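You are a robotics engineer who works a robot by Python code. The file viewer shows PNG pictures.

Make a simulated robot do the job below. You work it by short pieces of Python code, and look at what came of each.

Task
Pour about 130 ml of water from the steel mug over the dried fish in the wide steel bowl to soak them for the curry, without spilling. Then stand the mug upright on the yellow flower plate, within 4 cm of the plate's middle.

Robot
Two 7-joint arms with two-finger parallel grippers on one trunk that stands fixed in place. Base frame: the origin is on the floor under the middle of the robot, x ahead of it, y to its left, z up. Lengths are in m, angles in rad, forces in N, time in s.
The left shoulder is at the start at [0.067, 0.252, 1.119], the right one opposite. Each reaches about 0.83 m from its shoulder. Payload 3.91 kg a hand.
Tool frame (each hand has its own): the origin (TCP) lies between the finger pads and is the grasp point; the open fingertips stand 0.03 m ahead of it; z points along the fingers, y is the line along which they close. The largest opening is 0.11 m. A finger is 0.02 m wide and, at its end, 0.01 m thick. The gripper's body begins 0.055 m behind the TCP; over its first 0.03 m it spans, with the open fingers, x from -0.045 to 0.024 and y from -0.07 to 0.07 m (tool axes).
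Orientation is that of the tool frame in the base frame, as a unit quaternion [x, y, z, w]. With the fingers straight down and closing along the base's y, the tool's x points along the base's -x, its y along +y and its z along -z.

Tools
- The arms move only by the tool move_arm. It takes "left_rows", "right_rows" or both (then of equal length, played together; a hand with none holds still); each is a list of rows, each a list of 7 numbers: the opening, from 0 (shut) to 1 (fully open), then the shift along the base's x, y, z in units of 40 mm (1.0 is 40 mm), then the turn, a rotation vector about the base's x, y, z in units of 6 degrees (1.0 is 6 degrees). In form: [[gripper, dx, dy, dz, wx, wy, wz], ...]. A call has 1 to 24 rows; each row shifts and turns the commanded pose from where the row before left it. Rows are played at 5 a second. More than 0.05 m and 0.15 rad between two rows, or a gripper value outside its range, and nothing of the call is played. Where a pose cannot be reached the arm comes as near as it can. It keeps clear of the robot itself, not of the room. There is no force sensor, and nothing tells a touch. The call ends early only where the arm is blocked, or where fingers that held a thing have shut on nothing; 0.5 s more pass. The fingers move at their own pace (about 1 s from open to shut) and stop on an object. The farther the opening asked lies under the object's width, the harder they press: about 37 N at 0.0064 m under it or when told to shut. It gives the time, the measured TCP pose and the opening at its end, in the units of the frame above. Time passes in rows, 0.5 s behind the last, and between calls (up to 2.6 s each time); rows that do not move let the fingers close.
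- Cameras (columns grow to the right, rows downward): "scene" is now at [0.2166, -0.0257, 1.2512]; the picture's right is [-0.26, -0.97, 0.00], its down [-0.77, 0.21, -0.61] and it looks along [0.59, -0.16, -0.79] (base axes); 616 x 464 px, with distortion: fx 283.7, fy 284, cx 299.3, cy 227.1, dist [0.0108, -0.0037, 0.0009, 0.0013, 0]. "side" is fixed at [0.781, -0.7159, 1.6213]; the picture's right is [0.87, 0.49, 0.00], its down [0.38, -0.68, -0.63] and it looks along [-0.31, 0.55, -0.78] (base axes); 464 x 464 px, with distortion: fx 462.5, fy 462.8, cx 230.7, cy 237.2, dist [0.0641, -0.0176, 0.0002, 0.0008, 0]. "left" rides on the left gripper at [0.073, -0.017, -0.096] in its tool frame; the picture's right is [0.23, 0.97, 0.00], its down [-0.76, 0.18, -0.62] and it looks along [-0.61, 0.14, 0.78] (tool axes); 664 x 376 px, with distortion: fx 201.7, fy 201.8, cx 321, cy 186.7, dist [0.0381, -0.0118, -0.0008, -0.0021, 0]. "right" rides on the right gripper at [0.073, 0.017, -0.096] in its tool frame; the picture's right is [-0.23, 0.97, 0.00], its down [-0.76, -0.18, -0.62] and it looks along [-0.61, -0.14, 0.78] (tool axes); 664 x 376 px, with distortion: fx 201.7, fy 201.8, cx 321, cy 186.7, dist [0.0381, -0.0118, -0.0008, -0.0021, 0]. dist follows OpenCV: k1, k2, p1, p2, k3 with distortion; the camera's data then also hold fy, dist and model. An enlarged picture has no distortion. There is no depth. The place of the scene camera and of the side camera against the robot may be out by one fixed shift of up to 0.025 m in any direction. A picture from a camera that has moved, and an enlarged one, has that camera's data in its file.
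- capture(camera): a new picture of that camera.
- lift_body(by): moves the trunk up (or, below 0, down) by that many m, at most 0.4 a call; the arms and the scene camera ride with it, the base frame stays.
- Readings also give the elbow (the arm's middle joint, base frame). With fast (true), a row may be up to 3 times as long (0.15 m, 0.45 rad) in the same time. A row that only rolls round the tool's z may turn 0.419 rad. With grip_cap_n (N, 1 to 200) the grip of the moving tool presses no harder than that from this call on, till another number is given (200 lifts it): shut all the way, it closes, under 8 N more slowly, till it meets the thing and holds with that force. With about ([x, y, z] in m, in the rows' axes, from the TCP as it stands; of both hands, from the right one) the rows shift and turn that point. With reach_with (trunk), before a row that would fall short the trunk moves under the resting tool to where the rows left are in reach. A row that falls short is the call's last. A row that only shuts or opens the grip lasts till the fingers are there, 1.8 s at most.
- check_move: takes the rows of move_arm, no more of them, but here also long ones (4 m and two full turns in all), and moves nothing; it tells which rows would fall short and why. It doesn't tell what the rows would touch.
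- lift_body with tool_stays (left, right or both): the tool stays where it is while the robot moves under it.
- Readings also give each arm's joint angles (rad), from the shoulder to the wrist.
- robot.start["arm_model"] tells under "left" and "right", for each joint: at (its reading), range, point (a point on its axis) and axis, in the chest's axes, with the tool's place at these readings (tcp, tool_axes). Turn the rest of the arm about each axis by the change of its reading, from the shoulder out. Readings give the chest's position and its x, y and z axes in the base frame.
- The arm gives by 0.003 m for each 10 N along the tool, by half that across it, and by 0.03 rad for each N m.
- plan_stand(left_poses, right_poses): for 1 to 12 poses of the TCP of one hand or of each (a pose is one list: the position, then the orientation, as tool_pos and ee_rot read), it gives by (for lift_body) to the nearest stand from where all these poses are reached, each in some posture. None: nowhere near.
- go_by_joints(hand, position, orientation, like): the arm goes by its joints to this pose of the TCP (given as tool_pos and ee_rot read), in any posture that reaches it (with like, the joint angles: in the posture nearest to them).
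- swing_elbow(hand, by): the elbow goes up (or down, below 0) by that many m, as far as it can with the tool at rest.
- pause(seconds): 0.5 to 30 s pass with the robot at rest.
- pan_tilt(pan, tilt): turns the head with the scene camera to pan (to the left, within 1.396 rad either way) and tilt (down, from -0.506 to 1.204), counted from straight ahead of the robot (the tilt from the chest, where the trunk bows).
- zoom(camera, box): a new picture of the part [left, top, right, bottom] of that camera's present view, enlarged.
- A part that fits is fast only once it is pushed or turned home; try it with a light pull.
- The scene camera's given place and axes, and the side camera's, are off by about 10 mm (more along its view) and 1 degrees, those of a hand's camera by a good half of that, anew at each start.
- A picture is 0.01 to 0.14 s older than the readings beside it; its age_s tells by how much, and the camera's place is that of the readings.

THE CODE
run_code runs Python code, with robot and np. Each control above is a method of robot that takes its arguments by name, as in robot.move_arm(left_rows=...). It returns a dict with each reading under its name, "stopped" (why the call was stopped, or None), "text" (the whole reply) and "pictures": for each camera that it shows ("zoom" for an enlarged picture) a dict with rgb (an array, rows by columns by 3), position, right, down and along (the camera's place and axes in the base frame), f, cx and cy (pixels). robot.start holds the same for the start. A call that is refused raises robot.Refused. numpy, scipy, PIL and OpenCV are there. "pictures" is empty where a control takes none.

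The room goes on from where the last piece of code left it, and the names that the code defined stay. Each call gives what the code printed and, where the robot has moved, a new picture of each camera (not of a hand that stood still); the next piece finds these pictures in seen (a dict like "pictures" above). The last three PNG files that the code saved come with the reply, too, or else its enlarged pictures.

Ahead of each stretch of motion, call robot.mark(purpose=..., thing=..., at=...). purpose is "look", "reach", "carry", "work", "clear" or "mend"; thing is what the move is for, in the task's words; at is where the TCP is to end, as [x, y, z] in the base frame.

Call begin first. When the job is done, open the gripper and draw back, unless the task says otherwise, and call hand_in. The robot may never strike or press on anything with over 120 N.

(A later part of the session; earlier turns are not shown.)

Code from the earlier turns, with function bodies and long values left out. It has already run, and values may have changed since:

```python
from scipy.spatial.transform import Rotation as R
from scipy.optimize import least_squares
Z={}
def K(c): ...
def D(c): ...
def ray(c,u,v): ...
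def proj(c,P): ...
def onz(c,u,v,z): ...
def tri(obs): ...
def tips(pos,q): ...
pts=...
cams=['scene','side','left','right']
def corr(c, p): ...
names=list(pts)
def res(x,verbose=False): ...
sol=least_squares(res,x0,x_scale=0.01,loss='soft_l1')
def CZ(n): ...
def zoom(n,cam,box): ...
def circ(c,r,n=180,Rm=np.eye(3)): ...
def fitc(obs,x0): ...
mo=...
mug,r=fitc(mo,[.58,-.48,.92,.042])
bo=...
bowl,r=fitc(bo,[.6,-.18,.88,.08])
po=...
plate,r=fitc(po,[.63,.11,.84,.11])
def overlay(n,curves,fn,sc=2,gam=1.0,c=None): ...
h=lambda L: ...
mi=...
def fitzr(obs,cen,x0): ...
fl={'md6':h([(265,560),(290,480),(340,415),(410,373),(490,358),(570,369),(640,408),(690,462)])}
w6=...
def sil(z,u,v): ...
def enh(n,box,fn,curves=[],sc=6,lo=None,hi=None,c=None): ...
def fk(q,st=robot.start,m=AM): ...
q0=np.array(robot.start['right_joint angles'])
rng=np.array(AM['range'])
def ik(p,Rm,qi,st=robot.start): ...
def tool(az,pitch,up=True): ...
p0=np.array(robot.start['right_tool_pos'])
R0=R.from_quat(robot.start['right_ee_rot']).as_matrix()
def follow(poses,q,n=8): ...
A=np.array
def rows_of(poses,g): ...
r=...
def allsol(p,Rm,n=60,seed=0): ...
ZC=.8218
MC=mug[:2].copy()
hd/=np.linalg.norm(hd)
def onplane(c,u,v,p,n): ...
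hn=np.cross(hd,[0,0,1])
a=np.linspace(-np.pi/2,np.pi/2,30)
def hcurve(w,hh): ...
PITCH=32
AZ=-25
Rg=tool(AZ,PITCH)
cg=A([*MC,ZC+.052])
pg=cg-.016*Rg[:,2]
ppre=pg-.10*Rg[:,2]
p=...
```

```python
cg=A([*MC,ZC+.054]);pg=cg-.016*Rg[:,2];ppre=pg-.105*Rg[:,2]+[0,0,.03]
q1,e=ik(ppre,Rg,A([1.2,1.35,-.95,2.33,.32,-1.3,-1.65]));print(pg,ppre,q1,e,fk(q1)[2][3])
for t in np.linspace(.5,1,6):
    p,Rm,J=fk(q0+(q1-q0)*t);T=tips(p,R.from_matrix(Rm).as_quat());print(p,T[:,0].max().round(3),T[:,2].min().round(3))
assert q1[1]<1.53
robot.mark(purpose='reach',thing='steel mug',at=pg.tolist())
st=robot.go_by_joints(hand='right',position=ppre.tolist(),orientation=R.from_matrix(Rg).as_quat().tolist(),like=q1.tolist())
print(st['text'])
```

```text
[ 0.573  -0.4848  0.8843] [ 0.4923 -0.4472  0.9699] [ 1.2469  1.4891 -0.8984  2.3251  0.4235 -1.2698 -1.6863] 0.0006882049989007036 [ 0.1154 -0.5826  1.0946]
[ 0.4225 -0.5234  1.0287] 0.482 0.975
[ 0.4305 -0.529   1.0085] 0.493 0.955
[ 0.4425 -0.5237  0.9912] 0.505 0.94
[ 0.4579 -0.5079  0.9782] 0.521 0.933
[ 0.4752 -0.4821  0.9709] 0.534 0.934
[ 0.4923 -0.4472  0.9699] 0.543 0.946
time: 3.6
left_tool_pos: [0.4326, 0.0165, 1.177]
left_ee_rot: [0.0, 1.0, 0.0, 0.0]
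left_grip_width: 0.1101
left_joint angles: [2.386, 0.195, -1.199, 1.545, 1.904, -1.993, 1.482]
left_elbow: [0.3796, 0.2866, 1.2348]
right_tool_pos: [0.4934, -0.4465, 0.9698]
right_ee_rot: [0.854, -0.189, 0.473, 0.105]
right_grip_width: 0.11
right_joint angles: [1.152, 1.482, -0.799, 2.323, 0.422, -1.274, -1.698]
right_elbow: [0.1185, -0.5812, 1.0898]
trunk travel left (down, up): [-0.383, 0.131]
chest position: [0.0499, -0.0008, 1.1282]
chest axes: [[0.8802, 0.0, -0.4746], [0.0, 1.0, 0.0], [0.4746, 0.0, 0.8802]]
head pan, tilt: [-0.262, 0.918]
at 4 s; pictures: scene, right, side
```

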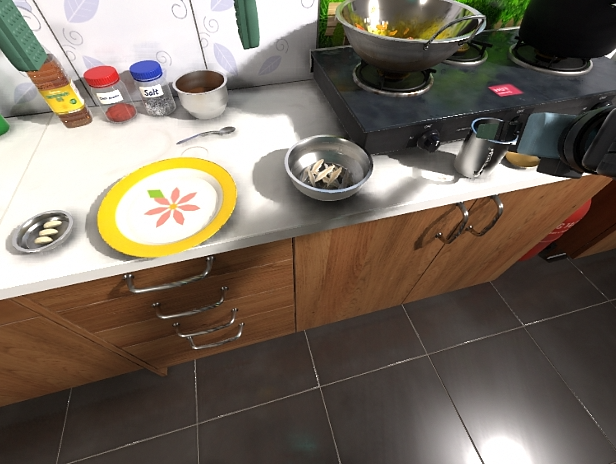

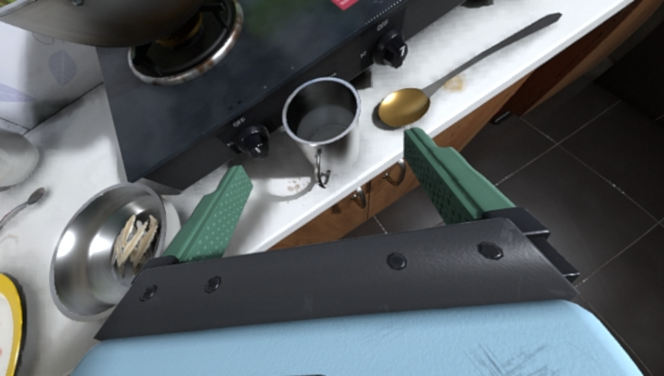

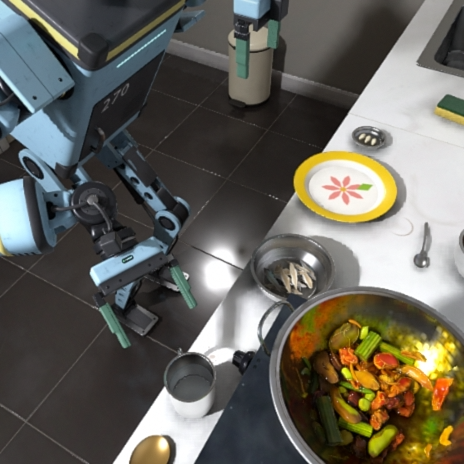

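```python
zoom('m2','right',[225,65,425,200])
overlay('m2',[(circ(mug[:3],mug[3],90),(255,0,0)),(circ([*MC,.8231],.0349,60),(0,255,0)),(circ([*MC,.8762],.0366,60),(0,255,255)),(circ([*MC,.8414],.0317,60),(255,255,0)),(sol.x[27:].reshape(-1,3),(255,0,255))],'a.png',gam=.7)
def pose(st): return A(st['right_tool_pos']),R.from_quat(st['right_ee_rot']).as_matrix()
pc,Rc=pose(st)
H=.0911;RO=.0408
def lip_in_tool(): return Rg.T@(A([*MC,ZC+H])+RO*A([np.cos(np.radians(AZ)),np.sin(np.radians(AZ)),0])-pg)
LT=lip_in_tool();BT=Rg.T@(A([*MC,ZC])-pg)
def at_lip(L,az,th): Rm=tool(az,PITCH+th);return A(L)-Rm@LT,Rm
def at_base(B,az,th=0): Rm=tool(az,PITCH+th);return A(B)-Rm@BT,Rm
for azp,azl in((0,20),(15,30),(30,40)):
    d=A([np.cos(np.radians(azp)),np.sin(np.radians(azp)),0]);L=A([*bowl[:2],.93])-.03*d
    P=[(pc,Rc),(pg,Rg),at_base([.565,-.48,.86],AZ),at_base([.54,-.35,.89],(AZ+azp)/2),at_lip(L+[0,0,.05],azp,0),at_lip(L,azp,45),at_lip(L-[0,0,.02],azp,70),at_lip(L-[0,0,.02],azp,80),at_lip(L+[0,0,.05],azp,0),at_base([.6,-.04,.89],azl),at_base([.629,.111,.86],azl),at_base([.629,.111,.8254],azl)]
    P.append((P[-1][0]-.12*P[-1][1][:,2],P[-1][1]))
    r=robot.check_move(right_rows=rows_of(P,1));print(azp,azl,r['text'])
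```

```text
0 20 every row is in reach
15 30 every row is in reach
30 40 every row is in reach
at 4 s; pictures: scene, side, a.png
```

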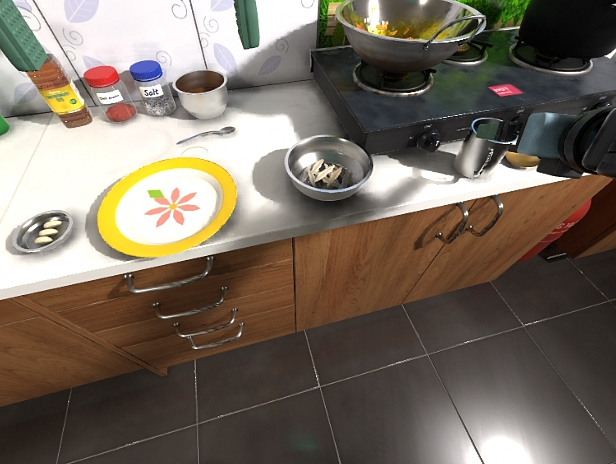

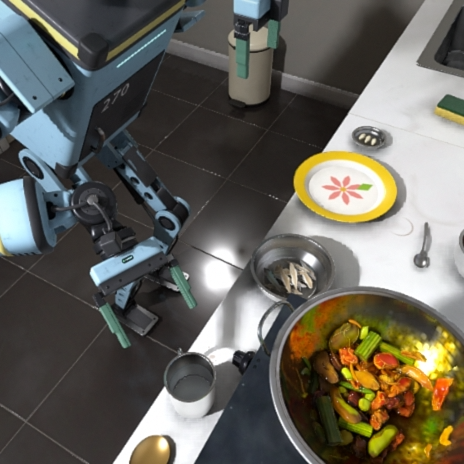

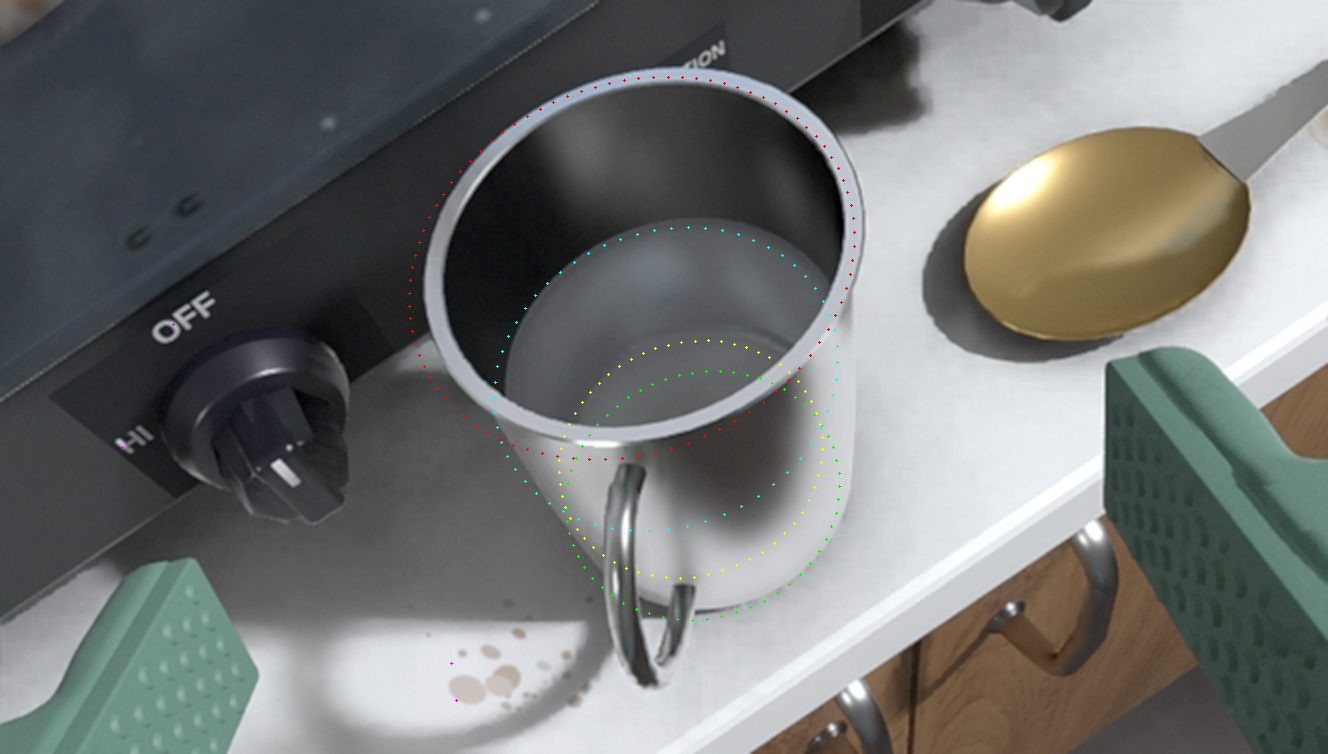

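```python
zoom('fd2','side',[85,250,205,370]);zoom('b2','right',[20,165,240,330])
print(proj(CZ('fd2'),tips(st['right_tool_pos'],st['right_ee_rot'])))
m2o={'m2':h([(424,290),(675,67),(865,220),(615,445),(500,133),(480,402),(790,378),(800,105)])}
def fitxy(obs,z,x0):
    def f(x): return np.array([np.hypot(*(onz(CZ(n),u,v,z)[:2]-x[:2]))-x[2] for n,L in obs.items() for u,v in L])*1000
    s=least_squares(f,x0,x_scale=.01);return s.x,s.fun.round(1)
print(fitxy(m2o,mug[2],[*MC,.04]))
overlay('b2',[(circ(bowl[:3],bowl[3],90),(255,0,0)),(sol.x[27:].reshape(-1,3),(255,0,255))],'a.png',gam=.8)
overlay('fd2',[(tips(st['right_tool_pos'],st['right_ee_rot']),(255,0,0))],'b.png')
```

```text
[[407.9644 232.0661]
 [418.9242 229.1041]
 [177.4236 370.4778]
 [182.9563 370.9824]]
(array([ 0.5858, -0.4937,  0.0405]), array([-0.2,  0.1,  0. ,  0. ,  0.4, -0.2,  0.3, -0.4]))
at 4 s; pictures: a.png, b.png
```

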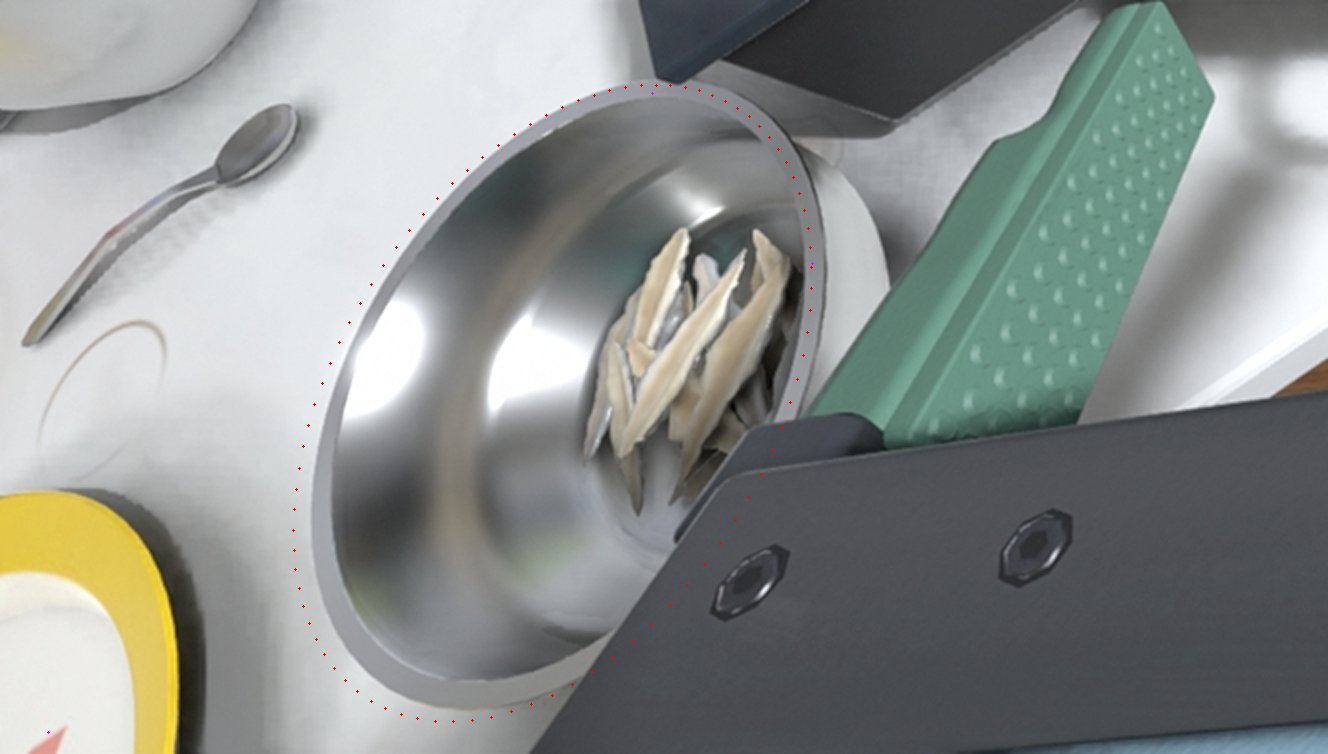

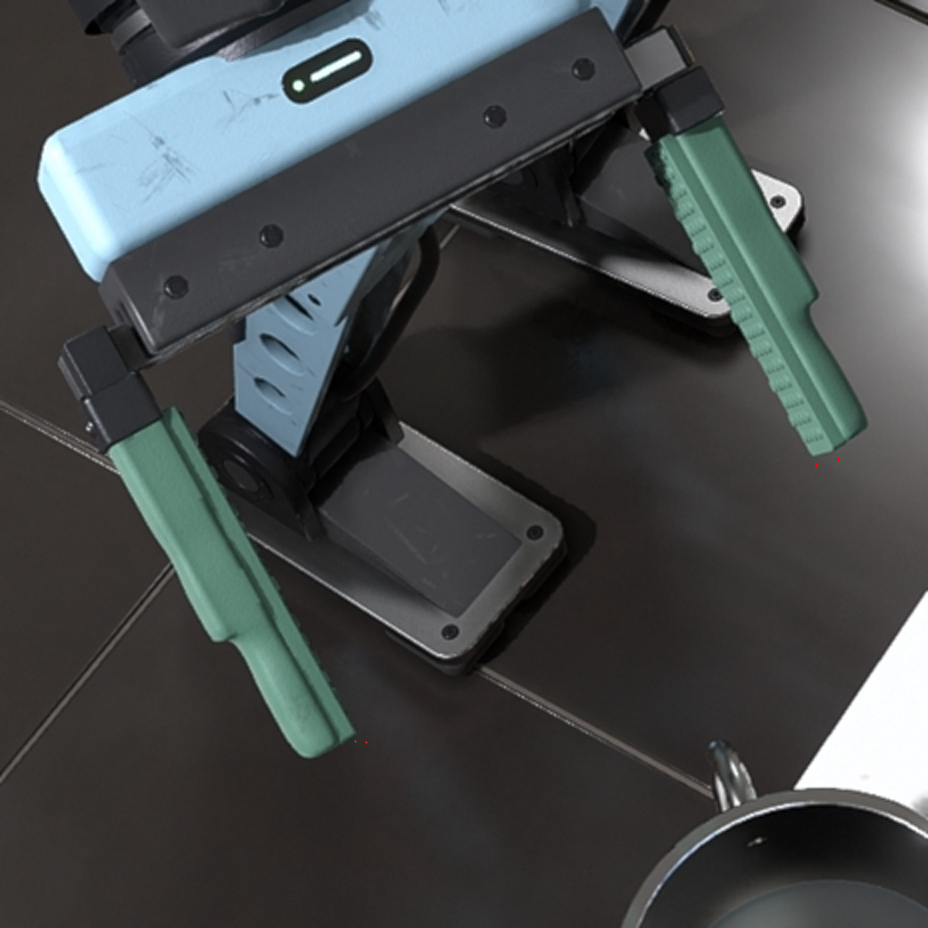

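```python
st1=st
pts['st1'].append(('m2',*h([(467,689)])[0]));pts['st3'].append(('m2',*h([(462,653)])[0]));pts['off'].append(('m2',*h([(183,319)])[0]));pts['hi'].append(('m2',*h([(134,439)])[0]));pts['stove'].append(('b2',*h([(664,80)])[0]));pts['p2'].append(('b2',*h([(67,725)])[0]))
fobs2=[('fd2',-1,-1,*h([(812,456)])[0]),('fd2',1,1,*h([(355,734)])[0])]
def res2(x,verbose=False):
    r=list(res(x,verbose));c=corr(Z['fd2'],x[6:12])
    for z,sx,sy,u,v in fobs2:
        p=pc+Rc@(x[24:27]*[sx,sy,1]);e=proj(c,p)[0]-[u,v];r+=list(e/2)
        if verbose:print(z,e)
    return A(r)
sol=least_squares(res2,sol.x,x_scale=0.01,loss='soft_l1');res2(sol.x,True)
CP={k:sol.x[6*i:6*i+6] for i,k in enumerate(cams)};print(CP,sol.x[24:27],sol.cost)
PT=dict(zip(names,sol.x[27:].reshape(-1,3)));print(PT['pc'],PT['st1'],PT['stove'])
mo.update(m2o);mug,r=fitc(mo,mug);print(mug,r);bowl,r=fitc(bo,bowl);print(bowl,r);plate,r=fitc(po,plate);print(plate)
mi['m2']=h([(444,288),(675,84),(845,222),(620,426)]);print('inner',fitc(mi,mug))
w6['m2']=h([(506,385),(540,295),(610,236),(700,218),(770,234),(826,280)]);print('water',fitzr(w6,mug[:2],[.87,.036]));print('floor',fitzr(fl,mug[:2],[.825,.033]))
```

```text
stove bd [-2.8  2.2]
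fd_r [ 0.5 -0.1]
fd_r [ 0.8 -0.4]
fd_l [-0.3  0.1]
fd_l [-0.9 -0.1]
fs_r [0.6 0.8]
fs_l [-0.2  5.2]
fs_l2 [-2.4 -1.9]
fs_l2 [ 1.5 -1.4]
br [0.7 1. ]
br [ 1.1 -2. ]
f_r2 [ 3.4 -2.4]
f_r2 [ 5.7 -0.1]
f_l2 [ 0.2 -0.3]
f_l2 [-1.   1.2]
bl [0.8 1.6]
bl [-0.3 -3.2]
fd2 [ 1.8905 -1.3061]
fd2 [ 3.8645 -1.0716]
{'scene': array([-0.0066,  0.0089,  0.0335,  0.0027,  0.0018, -0.0055]), 'side': array([ 0.0082,  0.0047, -0.0009,  0.0028, -0.0075, -0.005 ]), 'left': array([-0.0046, -0.0056, -0.0115,  0.0056, -0.0033, -0.0067]), 'right': array([ 0.0024, -0.0017,  0.0028,  0.0004, -0.0111,  0.002 ])} [0.0098 0.0557 0.0291] 22.142014346071583
[0.6301 0.1114 0.824 ] [ 0.5764 -0.412   0.8206] [ 0.6582 -0.2666  0.9008]
[ 0.5869 -0.4927  0.912   0.041 ] [ 0.5  0.1  0.2  0.4  0.2 -0.2 -0.4  0.7  0.7 -0.9 -0.2 -0.4  0.4  0.1  0.  -0.2 -0.2 -0.3 -0.9  0.3  0.6 -0.3  0.1 -0.9  0.5  0.1]
[ 0.6291 -0.1872  0.8696  0.0833] [-0.2 -0.4 -0.  -0.1 -0.1  0.2  0.4 -0.1  0.   0.4 -0. ]
[0.6304 0.1118 0.8408 0.1199]
inner (array([ 0.5867, -0.4927,  0.9121,  0.0371]), array([ 0.6, -0.4,  0.2, -0.3, -0.1, -0.4,  0.4,  0.6, -0.5, -0.3,  0.2,  0.1,  0. , -0.9,  0.3,  1. , -0.2]))
water (array([0.875 , 0.0371]), array([-0.5,  0. ,  0. ,  0.7,  0.6,  0.3,  0.2,  0.3, -0.4, -0.5,  0.2,  0.2, -0.2,  0.2, -1. , -0.8,  0.4,  0.1,  0.1,  0.2]))
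floor (array([0.8409, 0.032 ]), array([-0.2,  0.1,  0.4,  0.2, -0.2, -0.3, -0.3,  0.3]))
at 4 s; pictures: none, as the robot has not moved
```

```python
ZC=.8207;MC=A([.5865,-.4930]);H=.0913
cg=A([*MC,ZC+.054]);pg=cg-.016*Rg[:,2]
cmd=(ppre.copy(),Rg.copy())
def ease(t): return t*t*(3-2*t)
def play(P,g,**kw):
    global cmd,st
    rows=rows_of([cmd]+list(P),g)
    st=robot.move_arm(right_rows=rows,**kw);cmd=P[-1]
    p,Rm=pose(st)
    print('t',st['time'],'stopped',st['stopped'],'pos',p,'err mm',((p-cmd[0])*1000).round(1),'rot err deg',np.degrees(R.from_matrix(Rm@cmd[1].T).as_rotvec()).round(2),'grip',st['right_grip_width'],'q',st['right_joint angles'],'elbow',st['right_elbow'])
    return st
ctrl=pg-.05*Rg[:,2]
P=[((1-s)**2*ppre+2*s*(1-s)*ctrl+s*s*pg,Rg) for s in ease(np.linspace(0,1,9)[1:])]
robot.mark(purpose='reach',thing='steel mug',at=pg.tolist())
play(P,[.96,.92]+[.92]*6)
zoom('g_d','side',[120,300,260,440])
```

```text
t 5.6 stopped None pos [ 0.5733 -0.4884  0.8827] err mm [-0.9 -1.1 -0.5] rot err deg [ 0.04  0.03 -0.07] grip 0.1009 q [1.169, 1.267, -0.932, 1.909, 0.271, -1.031, -1.759] elbow [0.1553, -0.5592, 1.0322]
at 6 s; pictures: scene, right, side, 049_zoom.png
```

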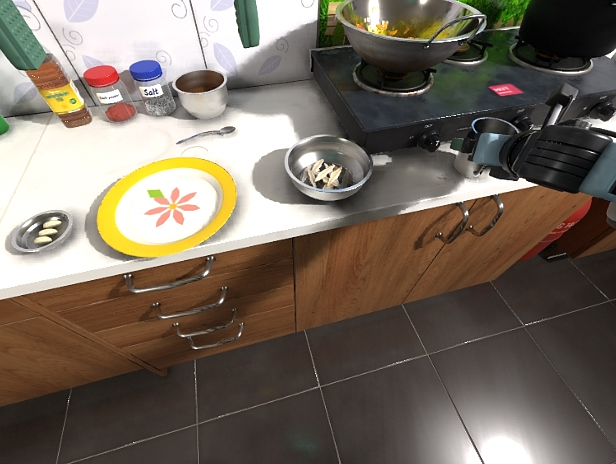

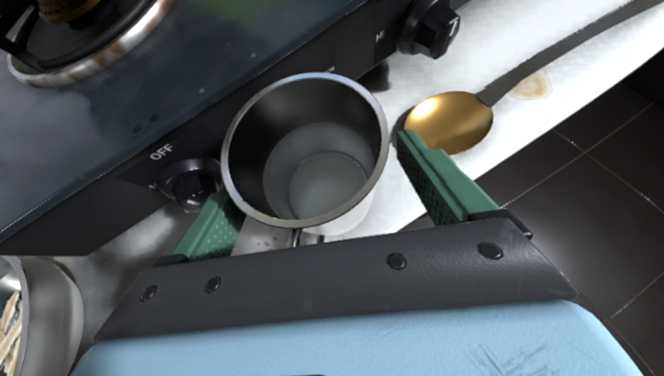

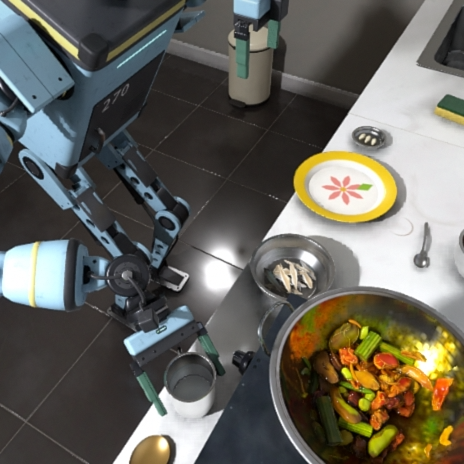

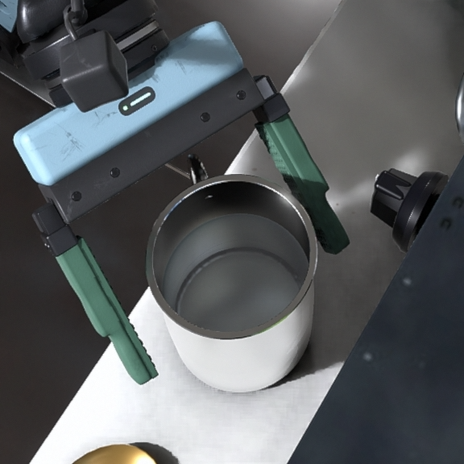

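```python
zoom('m3','right',[160,62,460,238]);zoom('m3b','right',[230,115,410,225])
overlay('m3',[(circ([*MC,.912],.0408,90),(255,0,0)),(circ([*MC,.912],.037,90),(255,0,0)),(circ([*MC,.875],.0368,60),(0,255,255)),(circ([*MC,.8409],.032,60),(255,255,0))],'a.png',gam=.7)
overlay('m3b',[],'b.png',gam=.6)
```

```text
at 6 s; pictures: a.png, b.png
```

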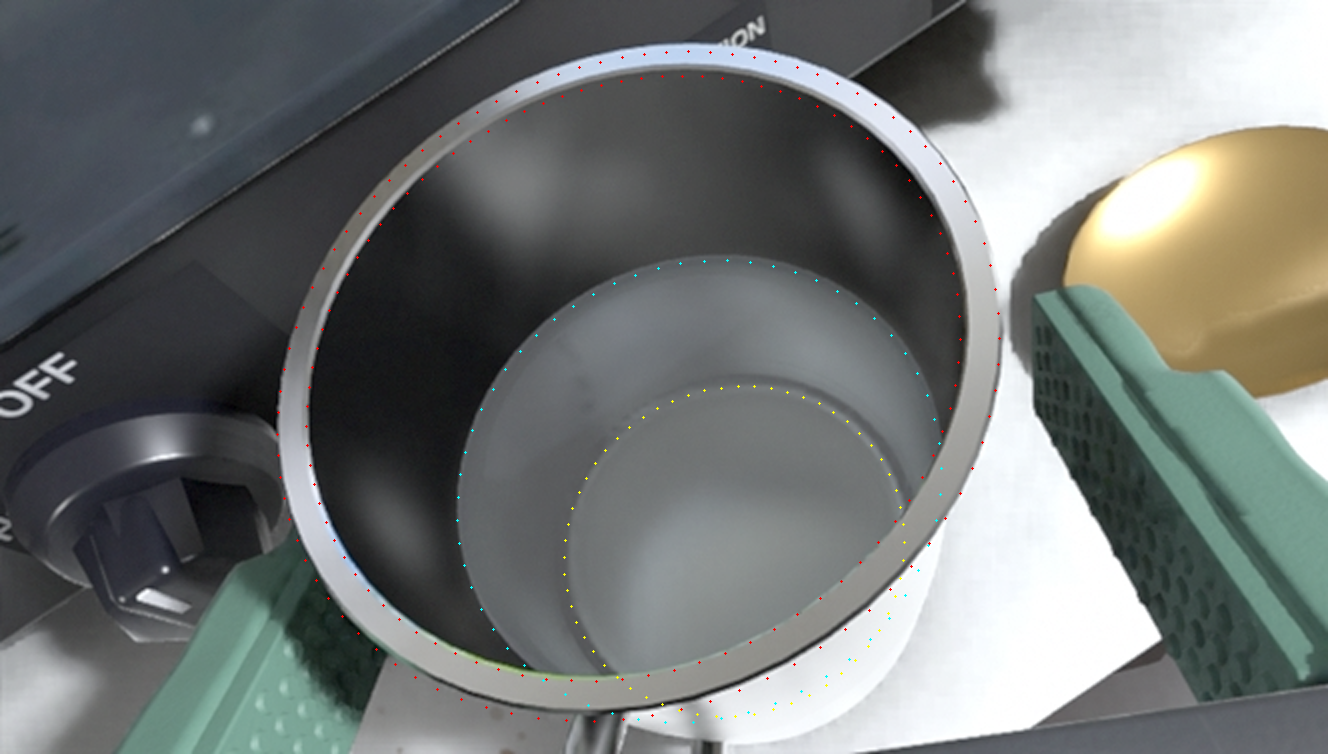

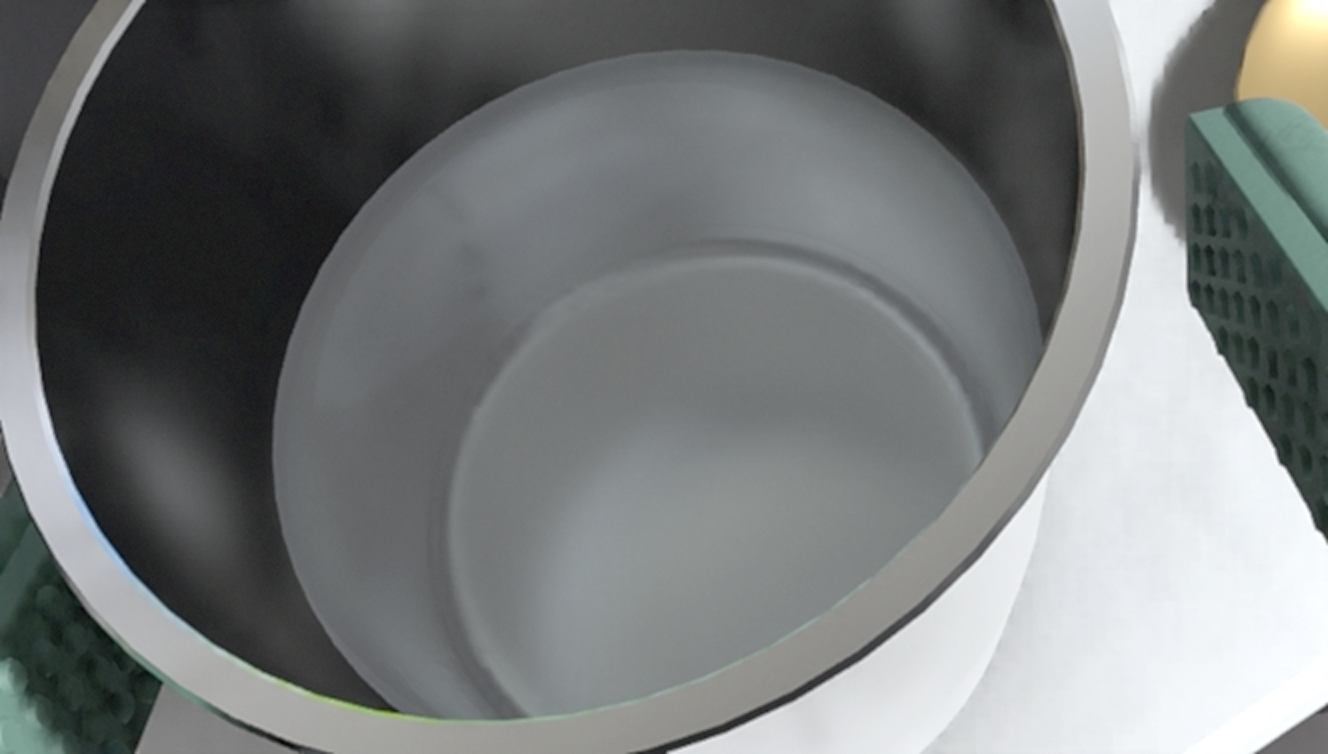

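```python
inner={'m3':h([(309,420),(690,70),(967,325),(580,678),(420,180),(900,157),(880,543),(370,587)]),
'md6':h([(170,385),(470,102),(740,370),(440,650)]),'mr6':h([(429,470),(612,333),(877,517),(690,661)]),'m2':mi['m2']}
cen={}
for n in inner:
    x,r=fitxy({n:inner[n]},.912,[*MC,.037]);cen[n]=x[:2];print(n,x,r)
cen['m3b']=cen['m3']
w6['m3b']=h([(272,450),(310,280),(440,130),(690,49),(900,105),(1000,220),(1043,345),(310,610),(385,705)])
for n in w6: print('water',n,fitzr({n:w6[n]},cen[n],[.875,.036]))
e5=lambda L:[((u+.5)/5-.5+220,(v+.5)/5-.5+140) for u,v in L]
fl['m3b']=h([(449,520),(473,408),(560,303),(650,265),(745,254),(860,290),(940,358),(983,445),(475,640),(525,710)])
fl['mr6']=e5([(415,140),(560,225),(650,265),(760,283),(840,265)])
def refr(c,u,v,zw,zf,n):
    o,d=ray(c,u,v);p=o+d*(zw-o[2])/d[2];dh=d[:2]/n;d2=A([*dh,-np.sqrt(1-dh@dh)]);return p+d2*(zf-zw)/d2[2]
for n_ in(1,1.15,1.33,1.45):
    f=lambda x:A([np.hypot(*(refr(CZ(z),u,v,.8753,x[0],n_)[:2]-cen[z]))-x[1] for z,L in fl.items() for u,v in L])*1000
    s=least_squares(f,[.83,.032],x_scale=.01);print(n_,s.x,s.cost,s.fun.round(1))
def vol(th=None,level=None,zf=.006,Hh=.0912):
    z=np.linspace(zf,Hh,600);r=np.interp(z,[0,.004,.019,.035,.0912],[.0343,.0346,.0356,.0366,.0369]);r=np.minimum(r,.031+(z-zf)*1.5)
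    if level is not None: return np.trapezoid(np.pi*r*r*(z<level),z)*1e6
    x=np.clip((.0369-(Hh-z)/np.tan(np.radians(th)))/r,-1,1)
    return np.trapezoid(r*r*(np.arccos(x)-x*np.sqrt(1-x*x)),z)*1e6
for zf in(.003,.006,.02):
    V0=vol(level=.0545,zf=zf);print(zf,round(V0),[(t,round(V0-vol(t,zf=zf))) for t in(45,50,55,60,63,65,67,69,71,75,80)])
```

```text
m3 [ 0.5866 -0.4937  0.0372] [-0.   0.1  0.  -0.  -0.1  0.  -0.1  0.1]
md6 [ 0.5868 -0.492   0.0373] [ 0. -0.  0. -0.]
mr6 [ 0.5871 -0.4926  0.0373] [ 0.1 -0.1  0.1 -0.1]
m2 [ 0.5864 -0.4935  0.0372] [ 0. -0.  0. -0.]
water md6 (array([0.8756, 0.0368]), array([ 0. ,  0.3, -0. ,  0.3, -0. , -0.3, -0.3,  0.1]))
water mr6 (array([0.8752, 0.0368]), array([-0. , -0.4,  0.2,  0.2, -0.2,  0.2]))
water m2 (array([0.8762, 0.0363]), array([ 0.4, -0.1,  0.5, -0.2, -0.4, -0.2]))
water m3b (array([0.8763, 0.0368]), array([-0.1,  0.2,  0.1, -0.3,  0.2, -0.4, -0.2,  0.2,  0.4]))
1 [0.843  0.0312] 3.444705021224349 [ 0.5  0.3  0.1 -0.4 -1.  -1.  -0.8  0.1 -0.4  0.2  0.5 -0.2 -0.2 -0.3  0.3  0.9 -0.1  0.5  0.3 -0.4  0.6  1.  -0.3]
1.15 [0.8345 0.0319] 2.5686777976774082 [ 0.2  0.3  0.4 -0.  -0.6 -0.8 -0.8 -0.1 -0.2  0.5  1.   0.2  0.2 -0.1  0.2  0.5 -0.2  0.  -0.  -0.8  0.2  0.7 -0.7]
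1.33 [0.8249 0.0323] 3.2480381456103267 [ 0.1  0.4  0.6  0.2 -0.3 -0.5 -0.7 -0.3 -0.1  0.7  1.2  0.5  0.4 -0.   0.1  0.2 -0.3 -0.3 -0.3 -1.  -0.   0.4 -0.9]
1.45 [0.8188 0.0325] 3.8546764207268422 [-0.   0.4  0.7  0.4 -0.2 -0.5 -0.7 -0.4 -0.   0.8  1.4  0.6  0.5  0.   0.1  0.1 -0.3 -0.4 -0.4 -1.1 -0.1  0.3 -1. ]
0.003 209 [(45, 0), (50, 29), (55, 61), (60, 93), (63, 111), (65, 122), (67, 132), (69, 142), (71, 152), (75, 170), (80, 188)]
0.006 197 [(45, 0), (50, 29), (55, 60), (60, 90), (63, 106), (65, 117), (67, 126), (69, 136), (71, 145), (75, 161), (80, 178)]
0.02 142 [(45, 0), (50, 26), (55, 49), (60, 70), (63, 82), (65, 89), (67, 96), (69, 102), (71, 108), (75, 119), (80, 130)]
at 6 s; pictures: none, as the robot has not moved
```

```python
robot.mark(purpose='reach',thing='steel mug',at=pg.tolist())
play([cmd],0)
zoom('m4','right',[160,62,460,238])
overlay('m4',[(circ([*cen['m3'],.912],.0408,90),(255,0,0)),(circ([*cen['m3'],.912],.0372,90),(255,0,0)),(circ([*cen['m3'],.8763],.0368,60),(0,255,255))],'a.png',gam=.7)
zoom('g_d','side',[120,300,260,440]);overlay('g_d',[(circ([*cen['md6'],.912],.0408,90),(255,0,0))],'b.png',gam=.8)
```

```text
t 6.6 stopped None pos [ 0.5734 -0.4882  0.8828] err mm [-0.8 -0.9 -0.4] rot err deg [ 0.06 -0.08  0.09] grip 0.0748 q [1.169, 1.267, -0.932, 1.909, 0.271, -1.031, -1.759] elbow [0.1583, -0.5623, 1.033]
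at 7 s; pictures: scene, right, side, a.png, b.png
```

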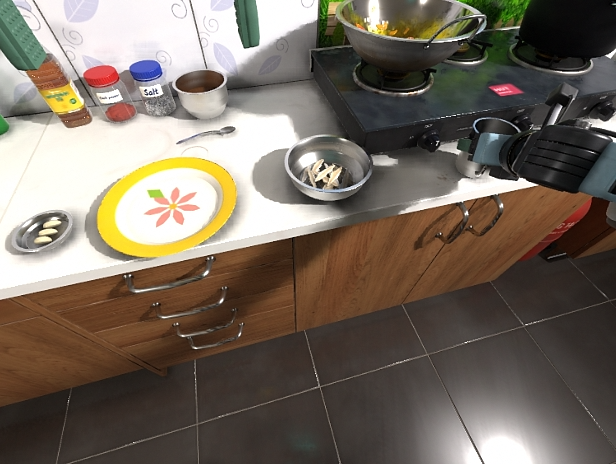

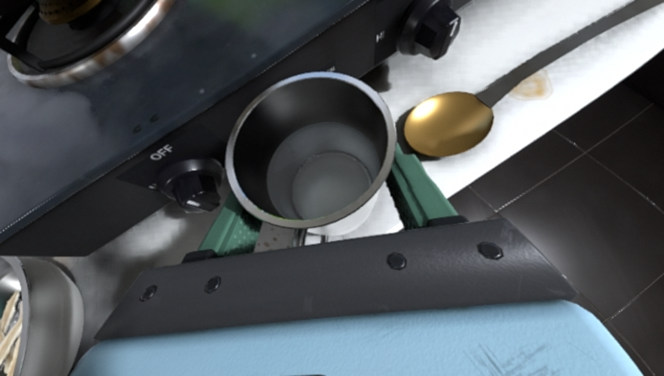

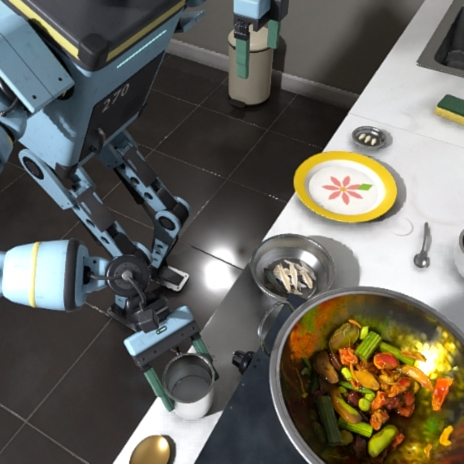

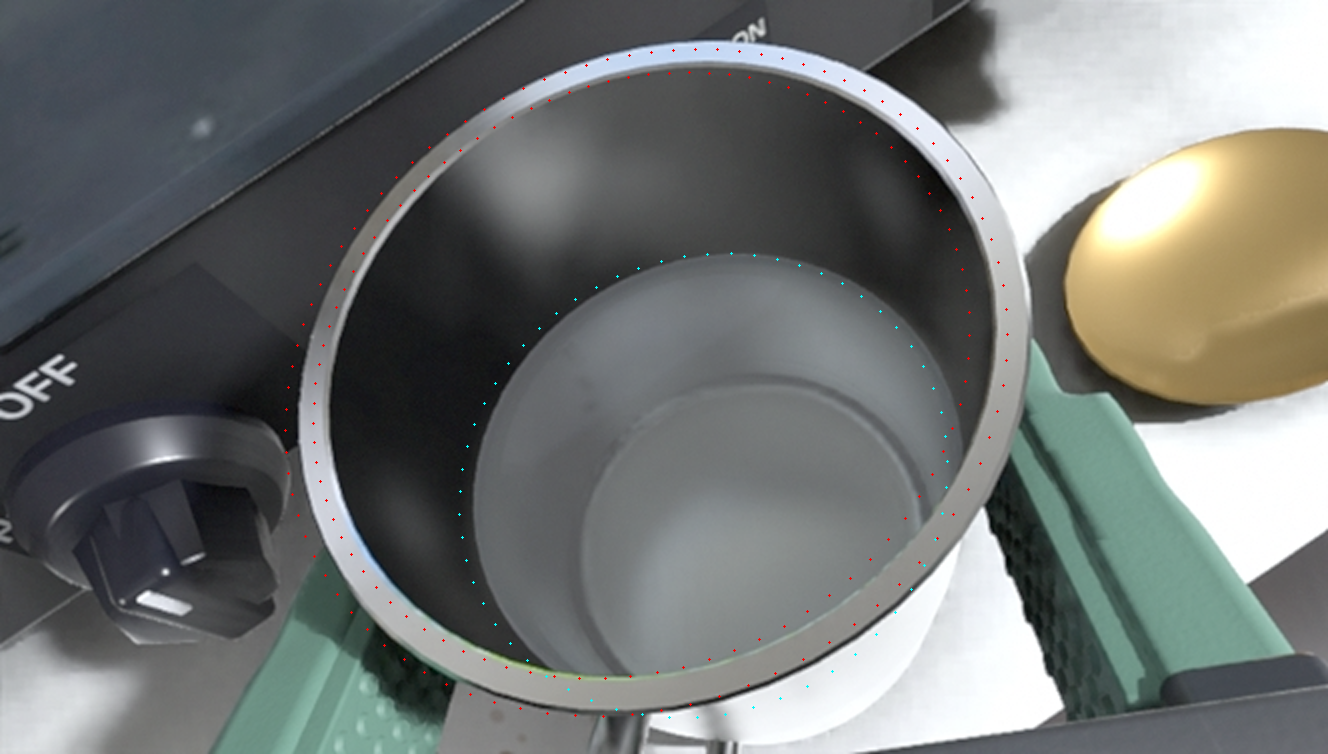

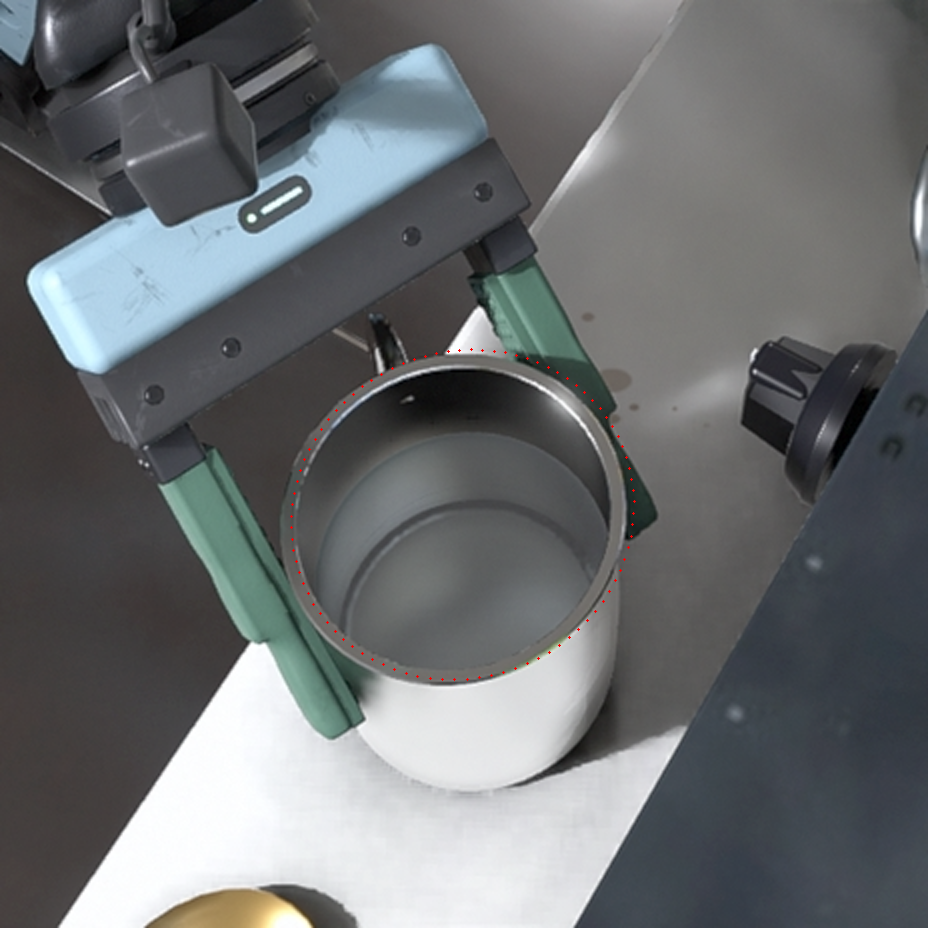

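```python
from scipy.interpolate import PchipInterpolator, CubicSpline
stg=st;pgm,Rgm=pose(st)
x,r=fitxy({'m4':h([(330,410),(715,67),(995,325),(605,677)])},.912,[*MC,.037]);print(x,r)
MCg=x[:2];fw=A([np.cos(np.radians(AZ)),np.sin(np.radians(AZ)),0])
BT=Rgm.T@(A([*MCg,ZC])-pgm);LT=Rgm.T@(A([*MCg,.912])+RO*fw-pgm);print(BT,LT)
MT=Rgm.T@np.stack([fw,np.cross([0,0,1],fw),[0,0,1]],1)  # mug axes in tool
mp=np.concatenate([circ([0,0,z],np.interp(z,[0,.035,.088,.089],[.036,.038,.0382,.041]),72) for z in np.linspace(0,H,40)]+[circ([0,0,0],r,72) for r in np.linspace(0,.036,12)])
body=np.concatenate([mp@MT.T+BT,A([[x,y,z] for x in(-.01,.01) for y in(-.05,-.038,.038,.05) for z in np.linspace(-.055,.03,12)]),A([[x,y,z] for x in(-.045,0,.024) for y in np.linspace(-.07,.07,12) for z in(-.055,-.085,-.12)])])
from scipy.spatial import cKDTree
def boxd(P,lo,hi): return np.linalg.norm(np.maximum(0,np.maximum(A(lo)-P,P-A(hi))),axis=1).min()
def clear(p,Rm):
    W=body@Rm.T+p;rr=np.hypot(*(W[:,:2]-bowl[:2]).T);rp=np.hypot(*(W[:,:2]-plate[:2]).T)
    return dict(bowl=np.hypot(np.maximum(0,rr-bowl[3]),np.maximum(0,W[:,2]-bowl[2])).min(),knob=boxd(W,[.617,-.437,.83],[.66,-.38,.895]),stove=boxd(W,[.657,-1,.8],[1,-.265,.902]),plate=np.hypot(rp-plate[3],W[:,2]-plate[2]).min(),low=W[:,2].min()-ZC)
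AZP=12;dP=A([np.cos(np.radians(AZP)),np.sin(np.radians(AZP)),0])
lipz=PchipInterpolator([0,20,38,45,55,67,75],[.982,.966,.947,.935,.920,.907,.902])
lipb=PchipInterpolator([0,20,38,45,67,75],[.04,.034,.030,.029,.028,.028])
def pourpose(th): return at_lip(A([*bowl[:2],lipz(th)])-lipb(th)*dP,AZP,th)
for th in(0,10,20,30,38,42,45,50,55,60,67,72):
    p,Rm=pourpose(th);print(th,p,p+Rm@BT,{k:round(v*1000) for k,v in clear(p,Rm).items()})
# carry
pe,Re=pourpose(38)
kn=[0,.2,.42,.72,1]
way=A([[*cmd[0],AZ,0],[.560,-.480,.925,AZ+1,0],[.536,-.415,.955,-17,1],[.535,-.275,.956,2,13],[*pe,AZP,38]])
sp=PchipInterpolator(kn,way)
def smooth(n,a=.25):
    t=np.linspace(0,1,2001);v=ease(np.clip(t/a,0,1))*ease(np.clip((1-t)/a,0,1))+.03;s=np.cumsum(v);s=(s-s[0])/(s[-1]-s[0]);return np.interp(np.linspace(0,1,n+1)[1:],t,s)
Pc=[(w[:3],tool(w[3],PITCH+w[4])) for w in sp(smooth(20))]
for p,Rm in Pc:print(p,{k:round(v*1000) for k,v in clear(p,Rm).items()})
print(robot.check_move(right_rows=rows_of([cmd]+Pc+[pourpose(t) for t in(50,60,70,76)],0))['text'])
```

```text
[ 0.5855 -0.4957  0.0374] [ 0. -0.  0. -0.]
[-0.0452  0.0018  0.0449] [0.0539 0.0017 0.0312]
0 [ 0.5358 -0.2053  0.9528] [ 0.55   -0.2041  0.8907] {'bowl': 21, 'knob': 144, 'stove': 86, 'plate': 177, 'low': 70}
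10 [ 0.5348 -0.2055  0.9554] [ 0.5382 -0.2066  0.8918] {'bowl': 16, 'knob': 145, 'stove': 92, 'plate': 182, 'low': 65}
20 [ 0.5352 -0.2054  0.9574] [ 0.5277 -0.2088  0.8942] {'bowl': 12, 'knob': 145, 'stove': 95, 'plate': 184, 'low': 61}
30 [ 0.537  -0.205   0.9587] [ 0.5189 -0.2107  0.8979] {'bowl': 10, 'knob': 145, 'stove': 95, 'plate': 183, 'low': 59}
38 [ 0.5394 -0.2045  0.9579] [ 0.5133 -0.2119  0.9002] {'bowl': 11, 'knob': 144, 'stove': 89, 'plate': 181, 'low': 57}
42 [ 0.5409 -0.2042  0.9554] [ 0.5109 -0.2124  0.8998] {'bowl': 12, 'knob': 143, 'stove': 86, 'plate': 179, 'low': 55}
45 [ 0.5421 -0.2039  0.9533] [ 0.5093 -0.2127  0.8994] {'bowl': 12, 'knob': 143, 'stove': 83, 'plate': 178, 'low': 53}
50 [ 0.5443 -0.2034  0.9505] [ 0.507  -0.2132  0.8997] {'bowl': 13, 'knob': 142, 'stove': 79, 'plate': 176, 'low': 51}
55 [ 0.5468 -0.2029  0.9483] [ 0.5053 -0.2136  0.9011] {'bowl': 14, 'knob': 141, 'stove': 76, 'plate': 175, 'low': 51}
60 [ 0.5496 -0.2023  0.9469] [ 0.5043 -0.2138  0.9037] {'bowl': 14, 'knob': 141, 'stove': 73, 'plate': 174, 'low': 52}
67 [ 0.5541 -0.2014  0.9462] [ 0.5039 -0.2139  0.909 ] {'bowl': 16, 'knob': 141, 'stove': 70, 'plate': 173, 'low': 55}
72 [ 0.5576 -0.2006  0.9468] [ 0.5044 -0.2138  0.9142] {'bowl': 18, 'knob': 141, 'stove': 68, 'plate': 172, 'low': 59}
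[ 0.574  -0.4873  0.8842] {'bowl': 142, 'knob': 14, 'stove': 31, 'plate': 389, 'low': 1}
[ 0.5731 -0.4872  0.8881] {'bowl': 143, 'knob': 14, 'stove': 33, 'plate': 390, 'low': 5}
[ 0.571  -0.4866  0.896 ] {'bowl': 144, 'knob': 14, 'stove': 36, 'plate': 392, 'low': 13}
[ 0.5675 -0.485   0.9074] {'bowl': 146, 'knob': 15, 'stove': 39, 'plate': 394, 'low': 25}
[ 0.5625 -0.4818  0.9198] {'bowl': 149, 'knob': 17, 'stove': 44, 'plate': 396, 'low': 37}
[ 0.5561 -0.4755  0.9313] {'bowl': 151, 'knob': 25, 'stove': 51, 'plate': 395, 'low': 48}
[ 0.5469 -0.4582  0.9431] {'bowl': 149, 'knob': 27, 'stove': 60, 'plate': 386, 'low': 60}
[ 0.5388 -0.4343  0.9521] {'bowl': 143, 'knob': 30, 'stove': 69, 'plate': 371, 'low': 69}
[ 0.5359 -0.4097  0.9551] {'bowl': 123, 'knob': 33, 'stove': 72, 'plate': 354, 'low': 71}
[ 0.5355 -0.38    0.9554] {'bowl': 97, 'knob': 34, 'stove': 73, 'plate': 333, 'low': 70}
[ 0.5353 -0.3457  0.9556] {'bowl': 67, 'knob': 43, 'stove': 75, 'plate': 310, 'low': 69}
[ 0.5351 -0.3117  0.9557] {'bowl': 41, 'knob': 64, 'stove': 77, 'plate': 277, 'low': 66}
[ 0.535  -0.2826  0.9559] {'bowl': 23, 'knob': 85, 'stove': 78, 'plate': 250, 'low': 64}
[ 0.5352 -0.2609  0.9562] {'bowl': 15, 'knob': 99, 'stove': 80, 'plate': 230, 'low': 62}
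[ 0.5359 -0.2414  0.9566] {'bowl': 11, 'knob': 113, 'stove': 83, 'plate': 214, 'low': 60}
[ 0.537  -0.2251  0.957 ] {'bowl': 9, 'knob': 127, 'stove': 86, 'plate': 199, 'low': 58}
[ 0.5381 -0.2138  0.9574] {'bowl': 9, 'knob': 136, 'stove': 88, 'plate': 189, 'low': 57}
[ 0.5389 -0.2077  0.9577] {'bowl': 10, 'knob': 142, 'stove': 89, 'plate': 184, 'low': 57}
[ 0.5393 -0.2051  0.9578] {'bowl': 11, 'knob': 144, 'stove': 89, 'plate': 182, 'low': 57}
[ 0.5394 -0.2045  0.9579] {'bowl': 11, 'knob': 144, 'stove': 89, 'plate': 181, 'low': 57}
every row is in reach
at 7 s; pictures: scene, side
```

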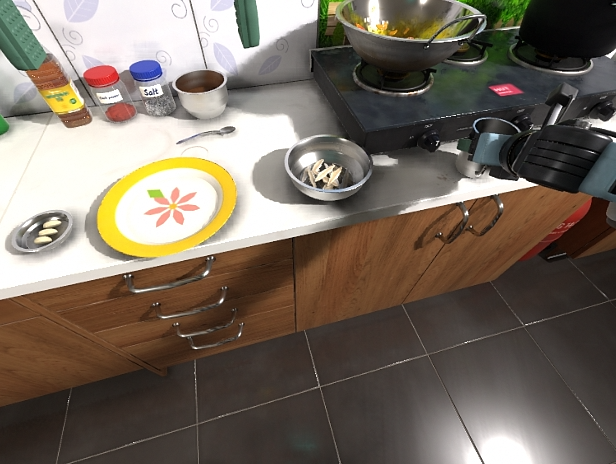

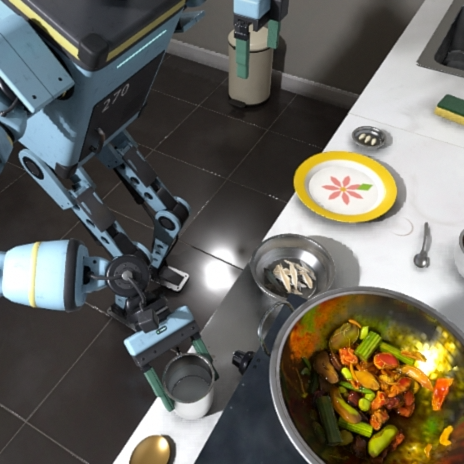

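```python
lipz=PchipInterpolator([0,20,38,45,55,67,75],[.987,.971,.949,.936,.920,.907,.902])
pe,Re=pourpose(32)
way=A([[*cmd[0],AZ,0],[.560,-.480,.926,AZ+1,0],[.538,-.415,.959,-17,.5],[.536,-.280,.962,2,10],[*pe,AZP,32]])
sp=PchipInterpolator([0,.2,.42,.72,1],way)
Pc=[(w[:3],tool(w[3],PITCH+w[4])) for w in sp(smooth(22))]
print(min(clear(*p)['bowl'] for p in Pc))
robot.mark(purpose='carry',thing='steel mug',at=pe.tolist())
play(Pc,0)
def mugframe(st):
    p,Rm=pose(st);return p+Rm@BT,Rm@MT
def mugc(st,z,r,n=90):
    b,M=mugframe(st);return circ(b+M[:,2]*z,r,n,M)
zoom('m5','right',[160,62,460,238]);overlay('m5',[(mugc(st,H,.0374),(255,0,0))],'a.png',gam=.7)
zoom('p_s','scene',[260,70,440,210]);overlay('p_s',[(mugc(st,H,.041),(255,0,0)),(mugc(st,.001,.035),(0,255,0))],'b.png',gam=.8)
```

```text
0.013040512273937372
t 11.2 stopped None pos [ 0.537  -0.2042  0.9621] err mm [-0.5  0.7  0.2] rot err deg [-0.02  0.08 -0.22] grip 0.0748 q [1.623, 0.784, -0.981, 2.032, 1.044, -1.648, -2.304] elbow [0.3038, -0.4693, 1.0257]
at 12 s; pictures: scene, right, side, a.png, b.png
```

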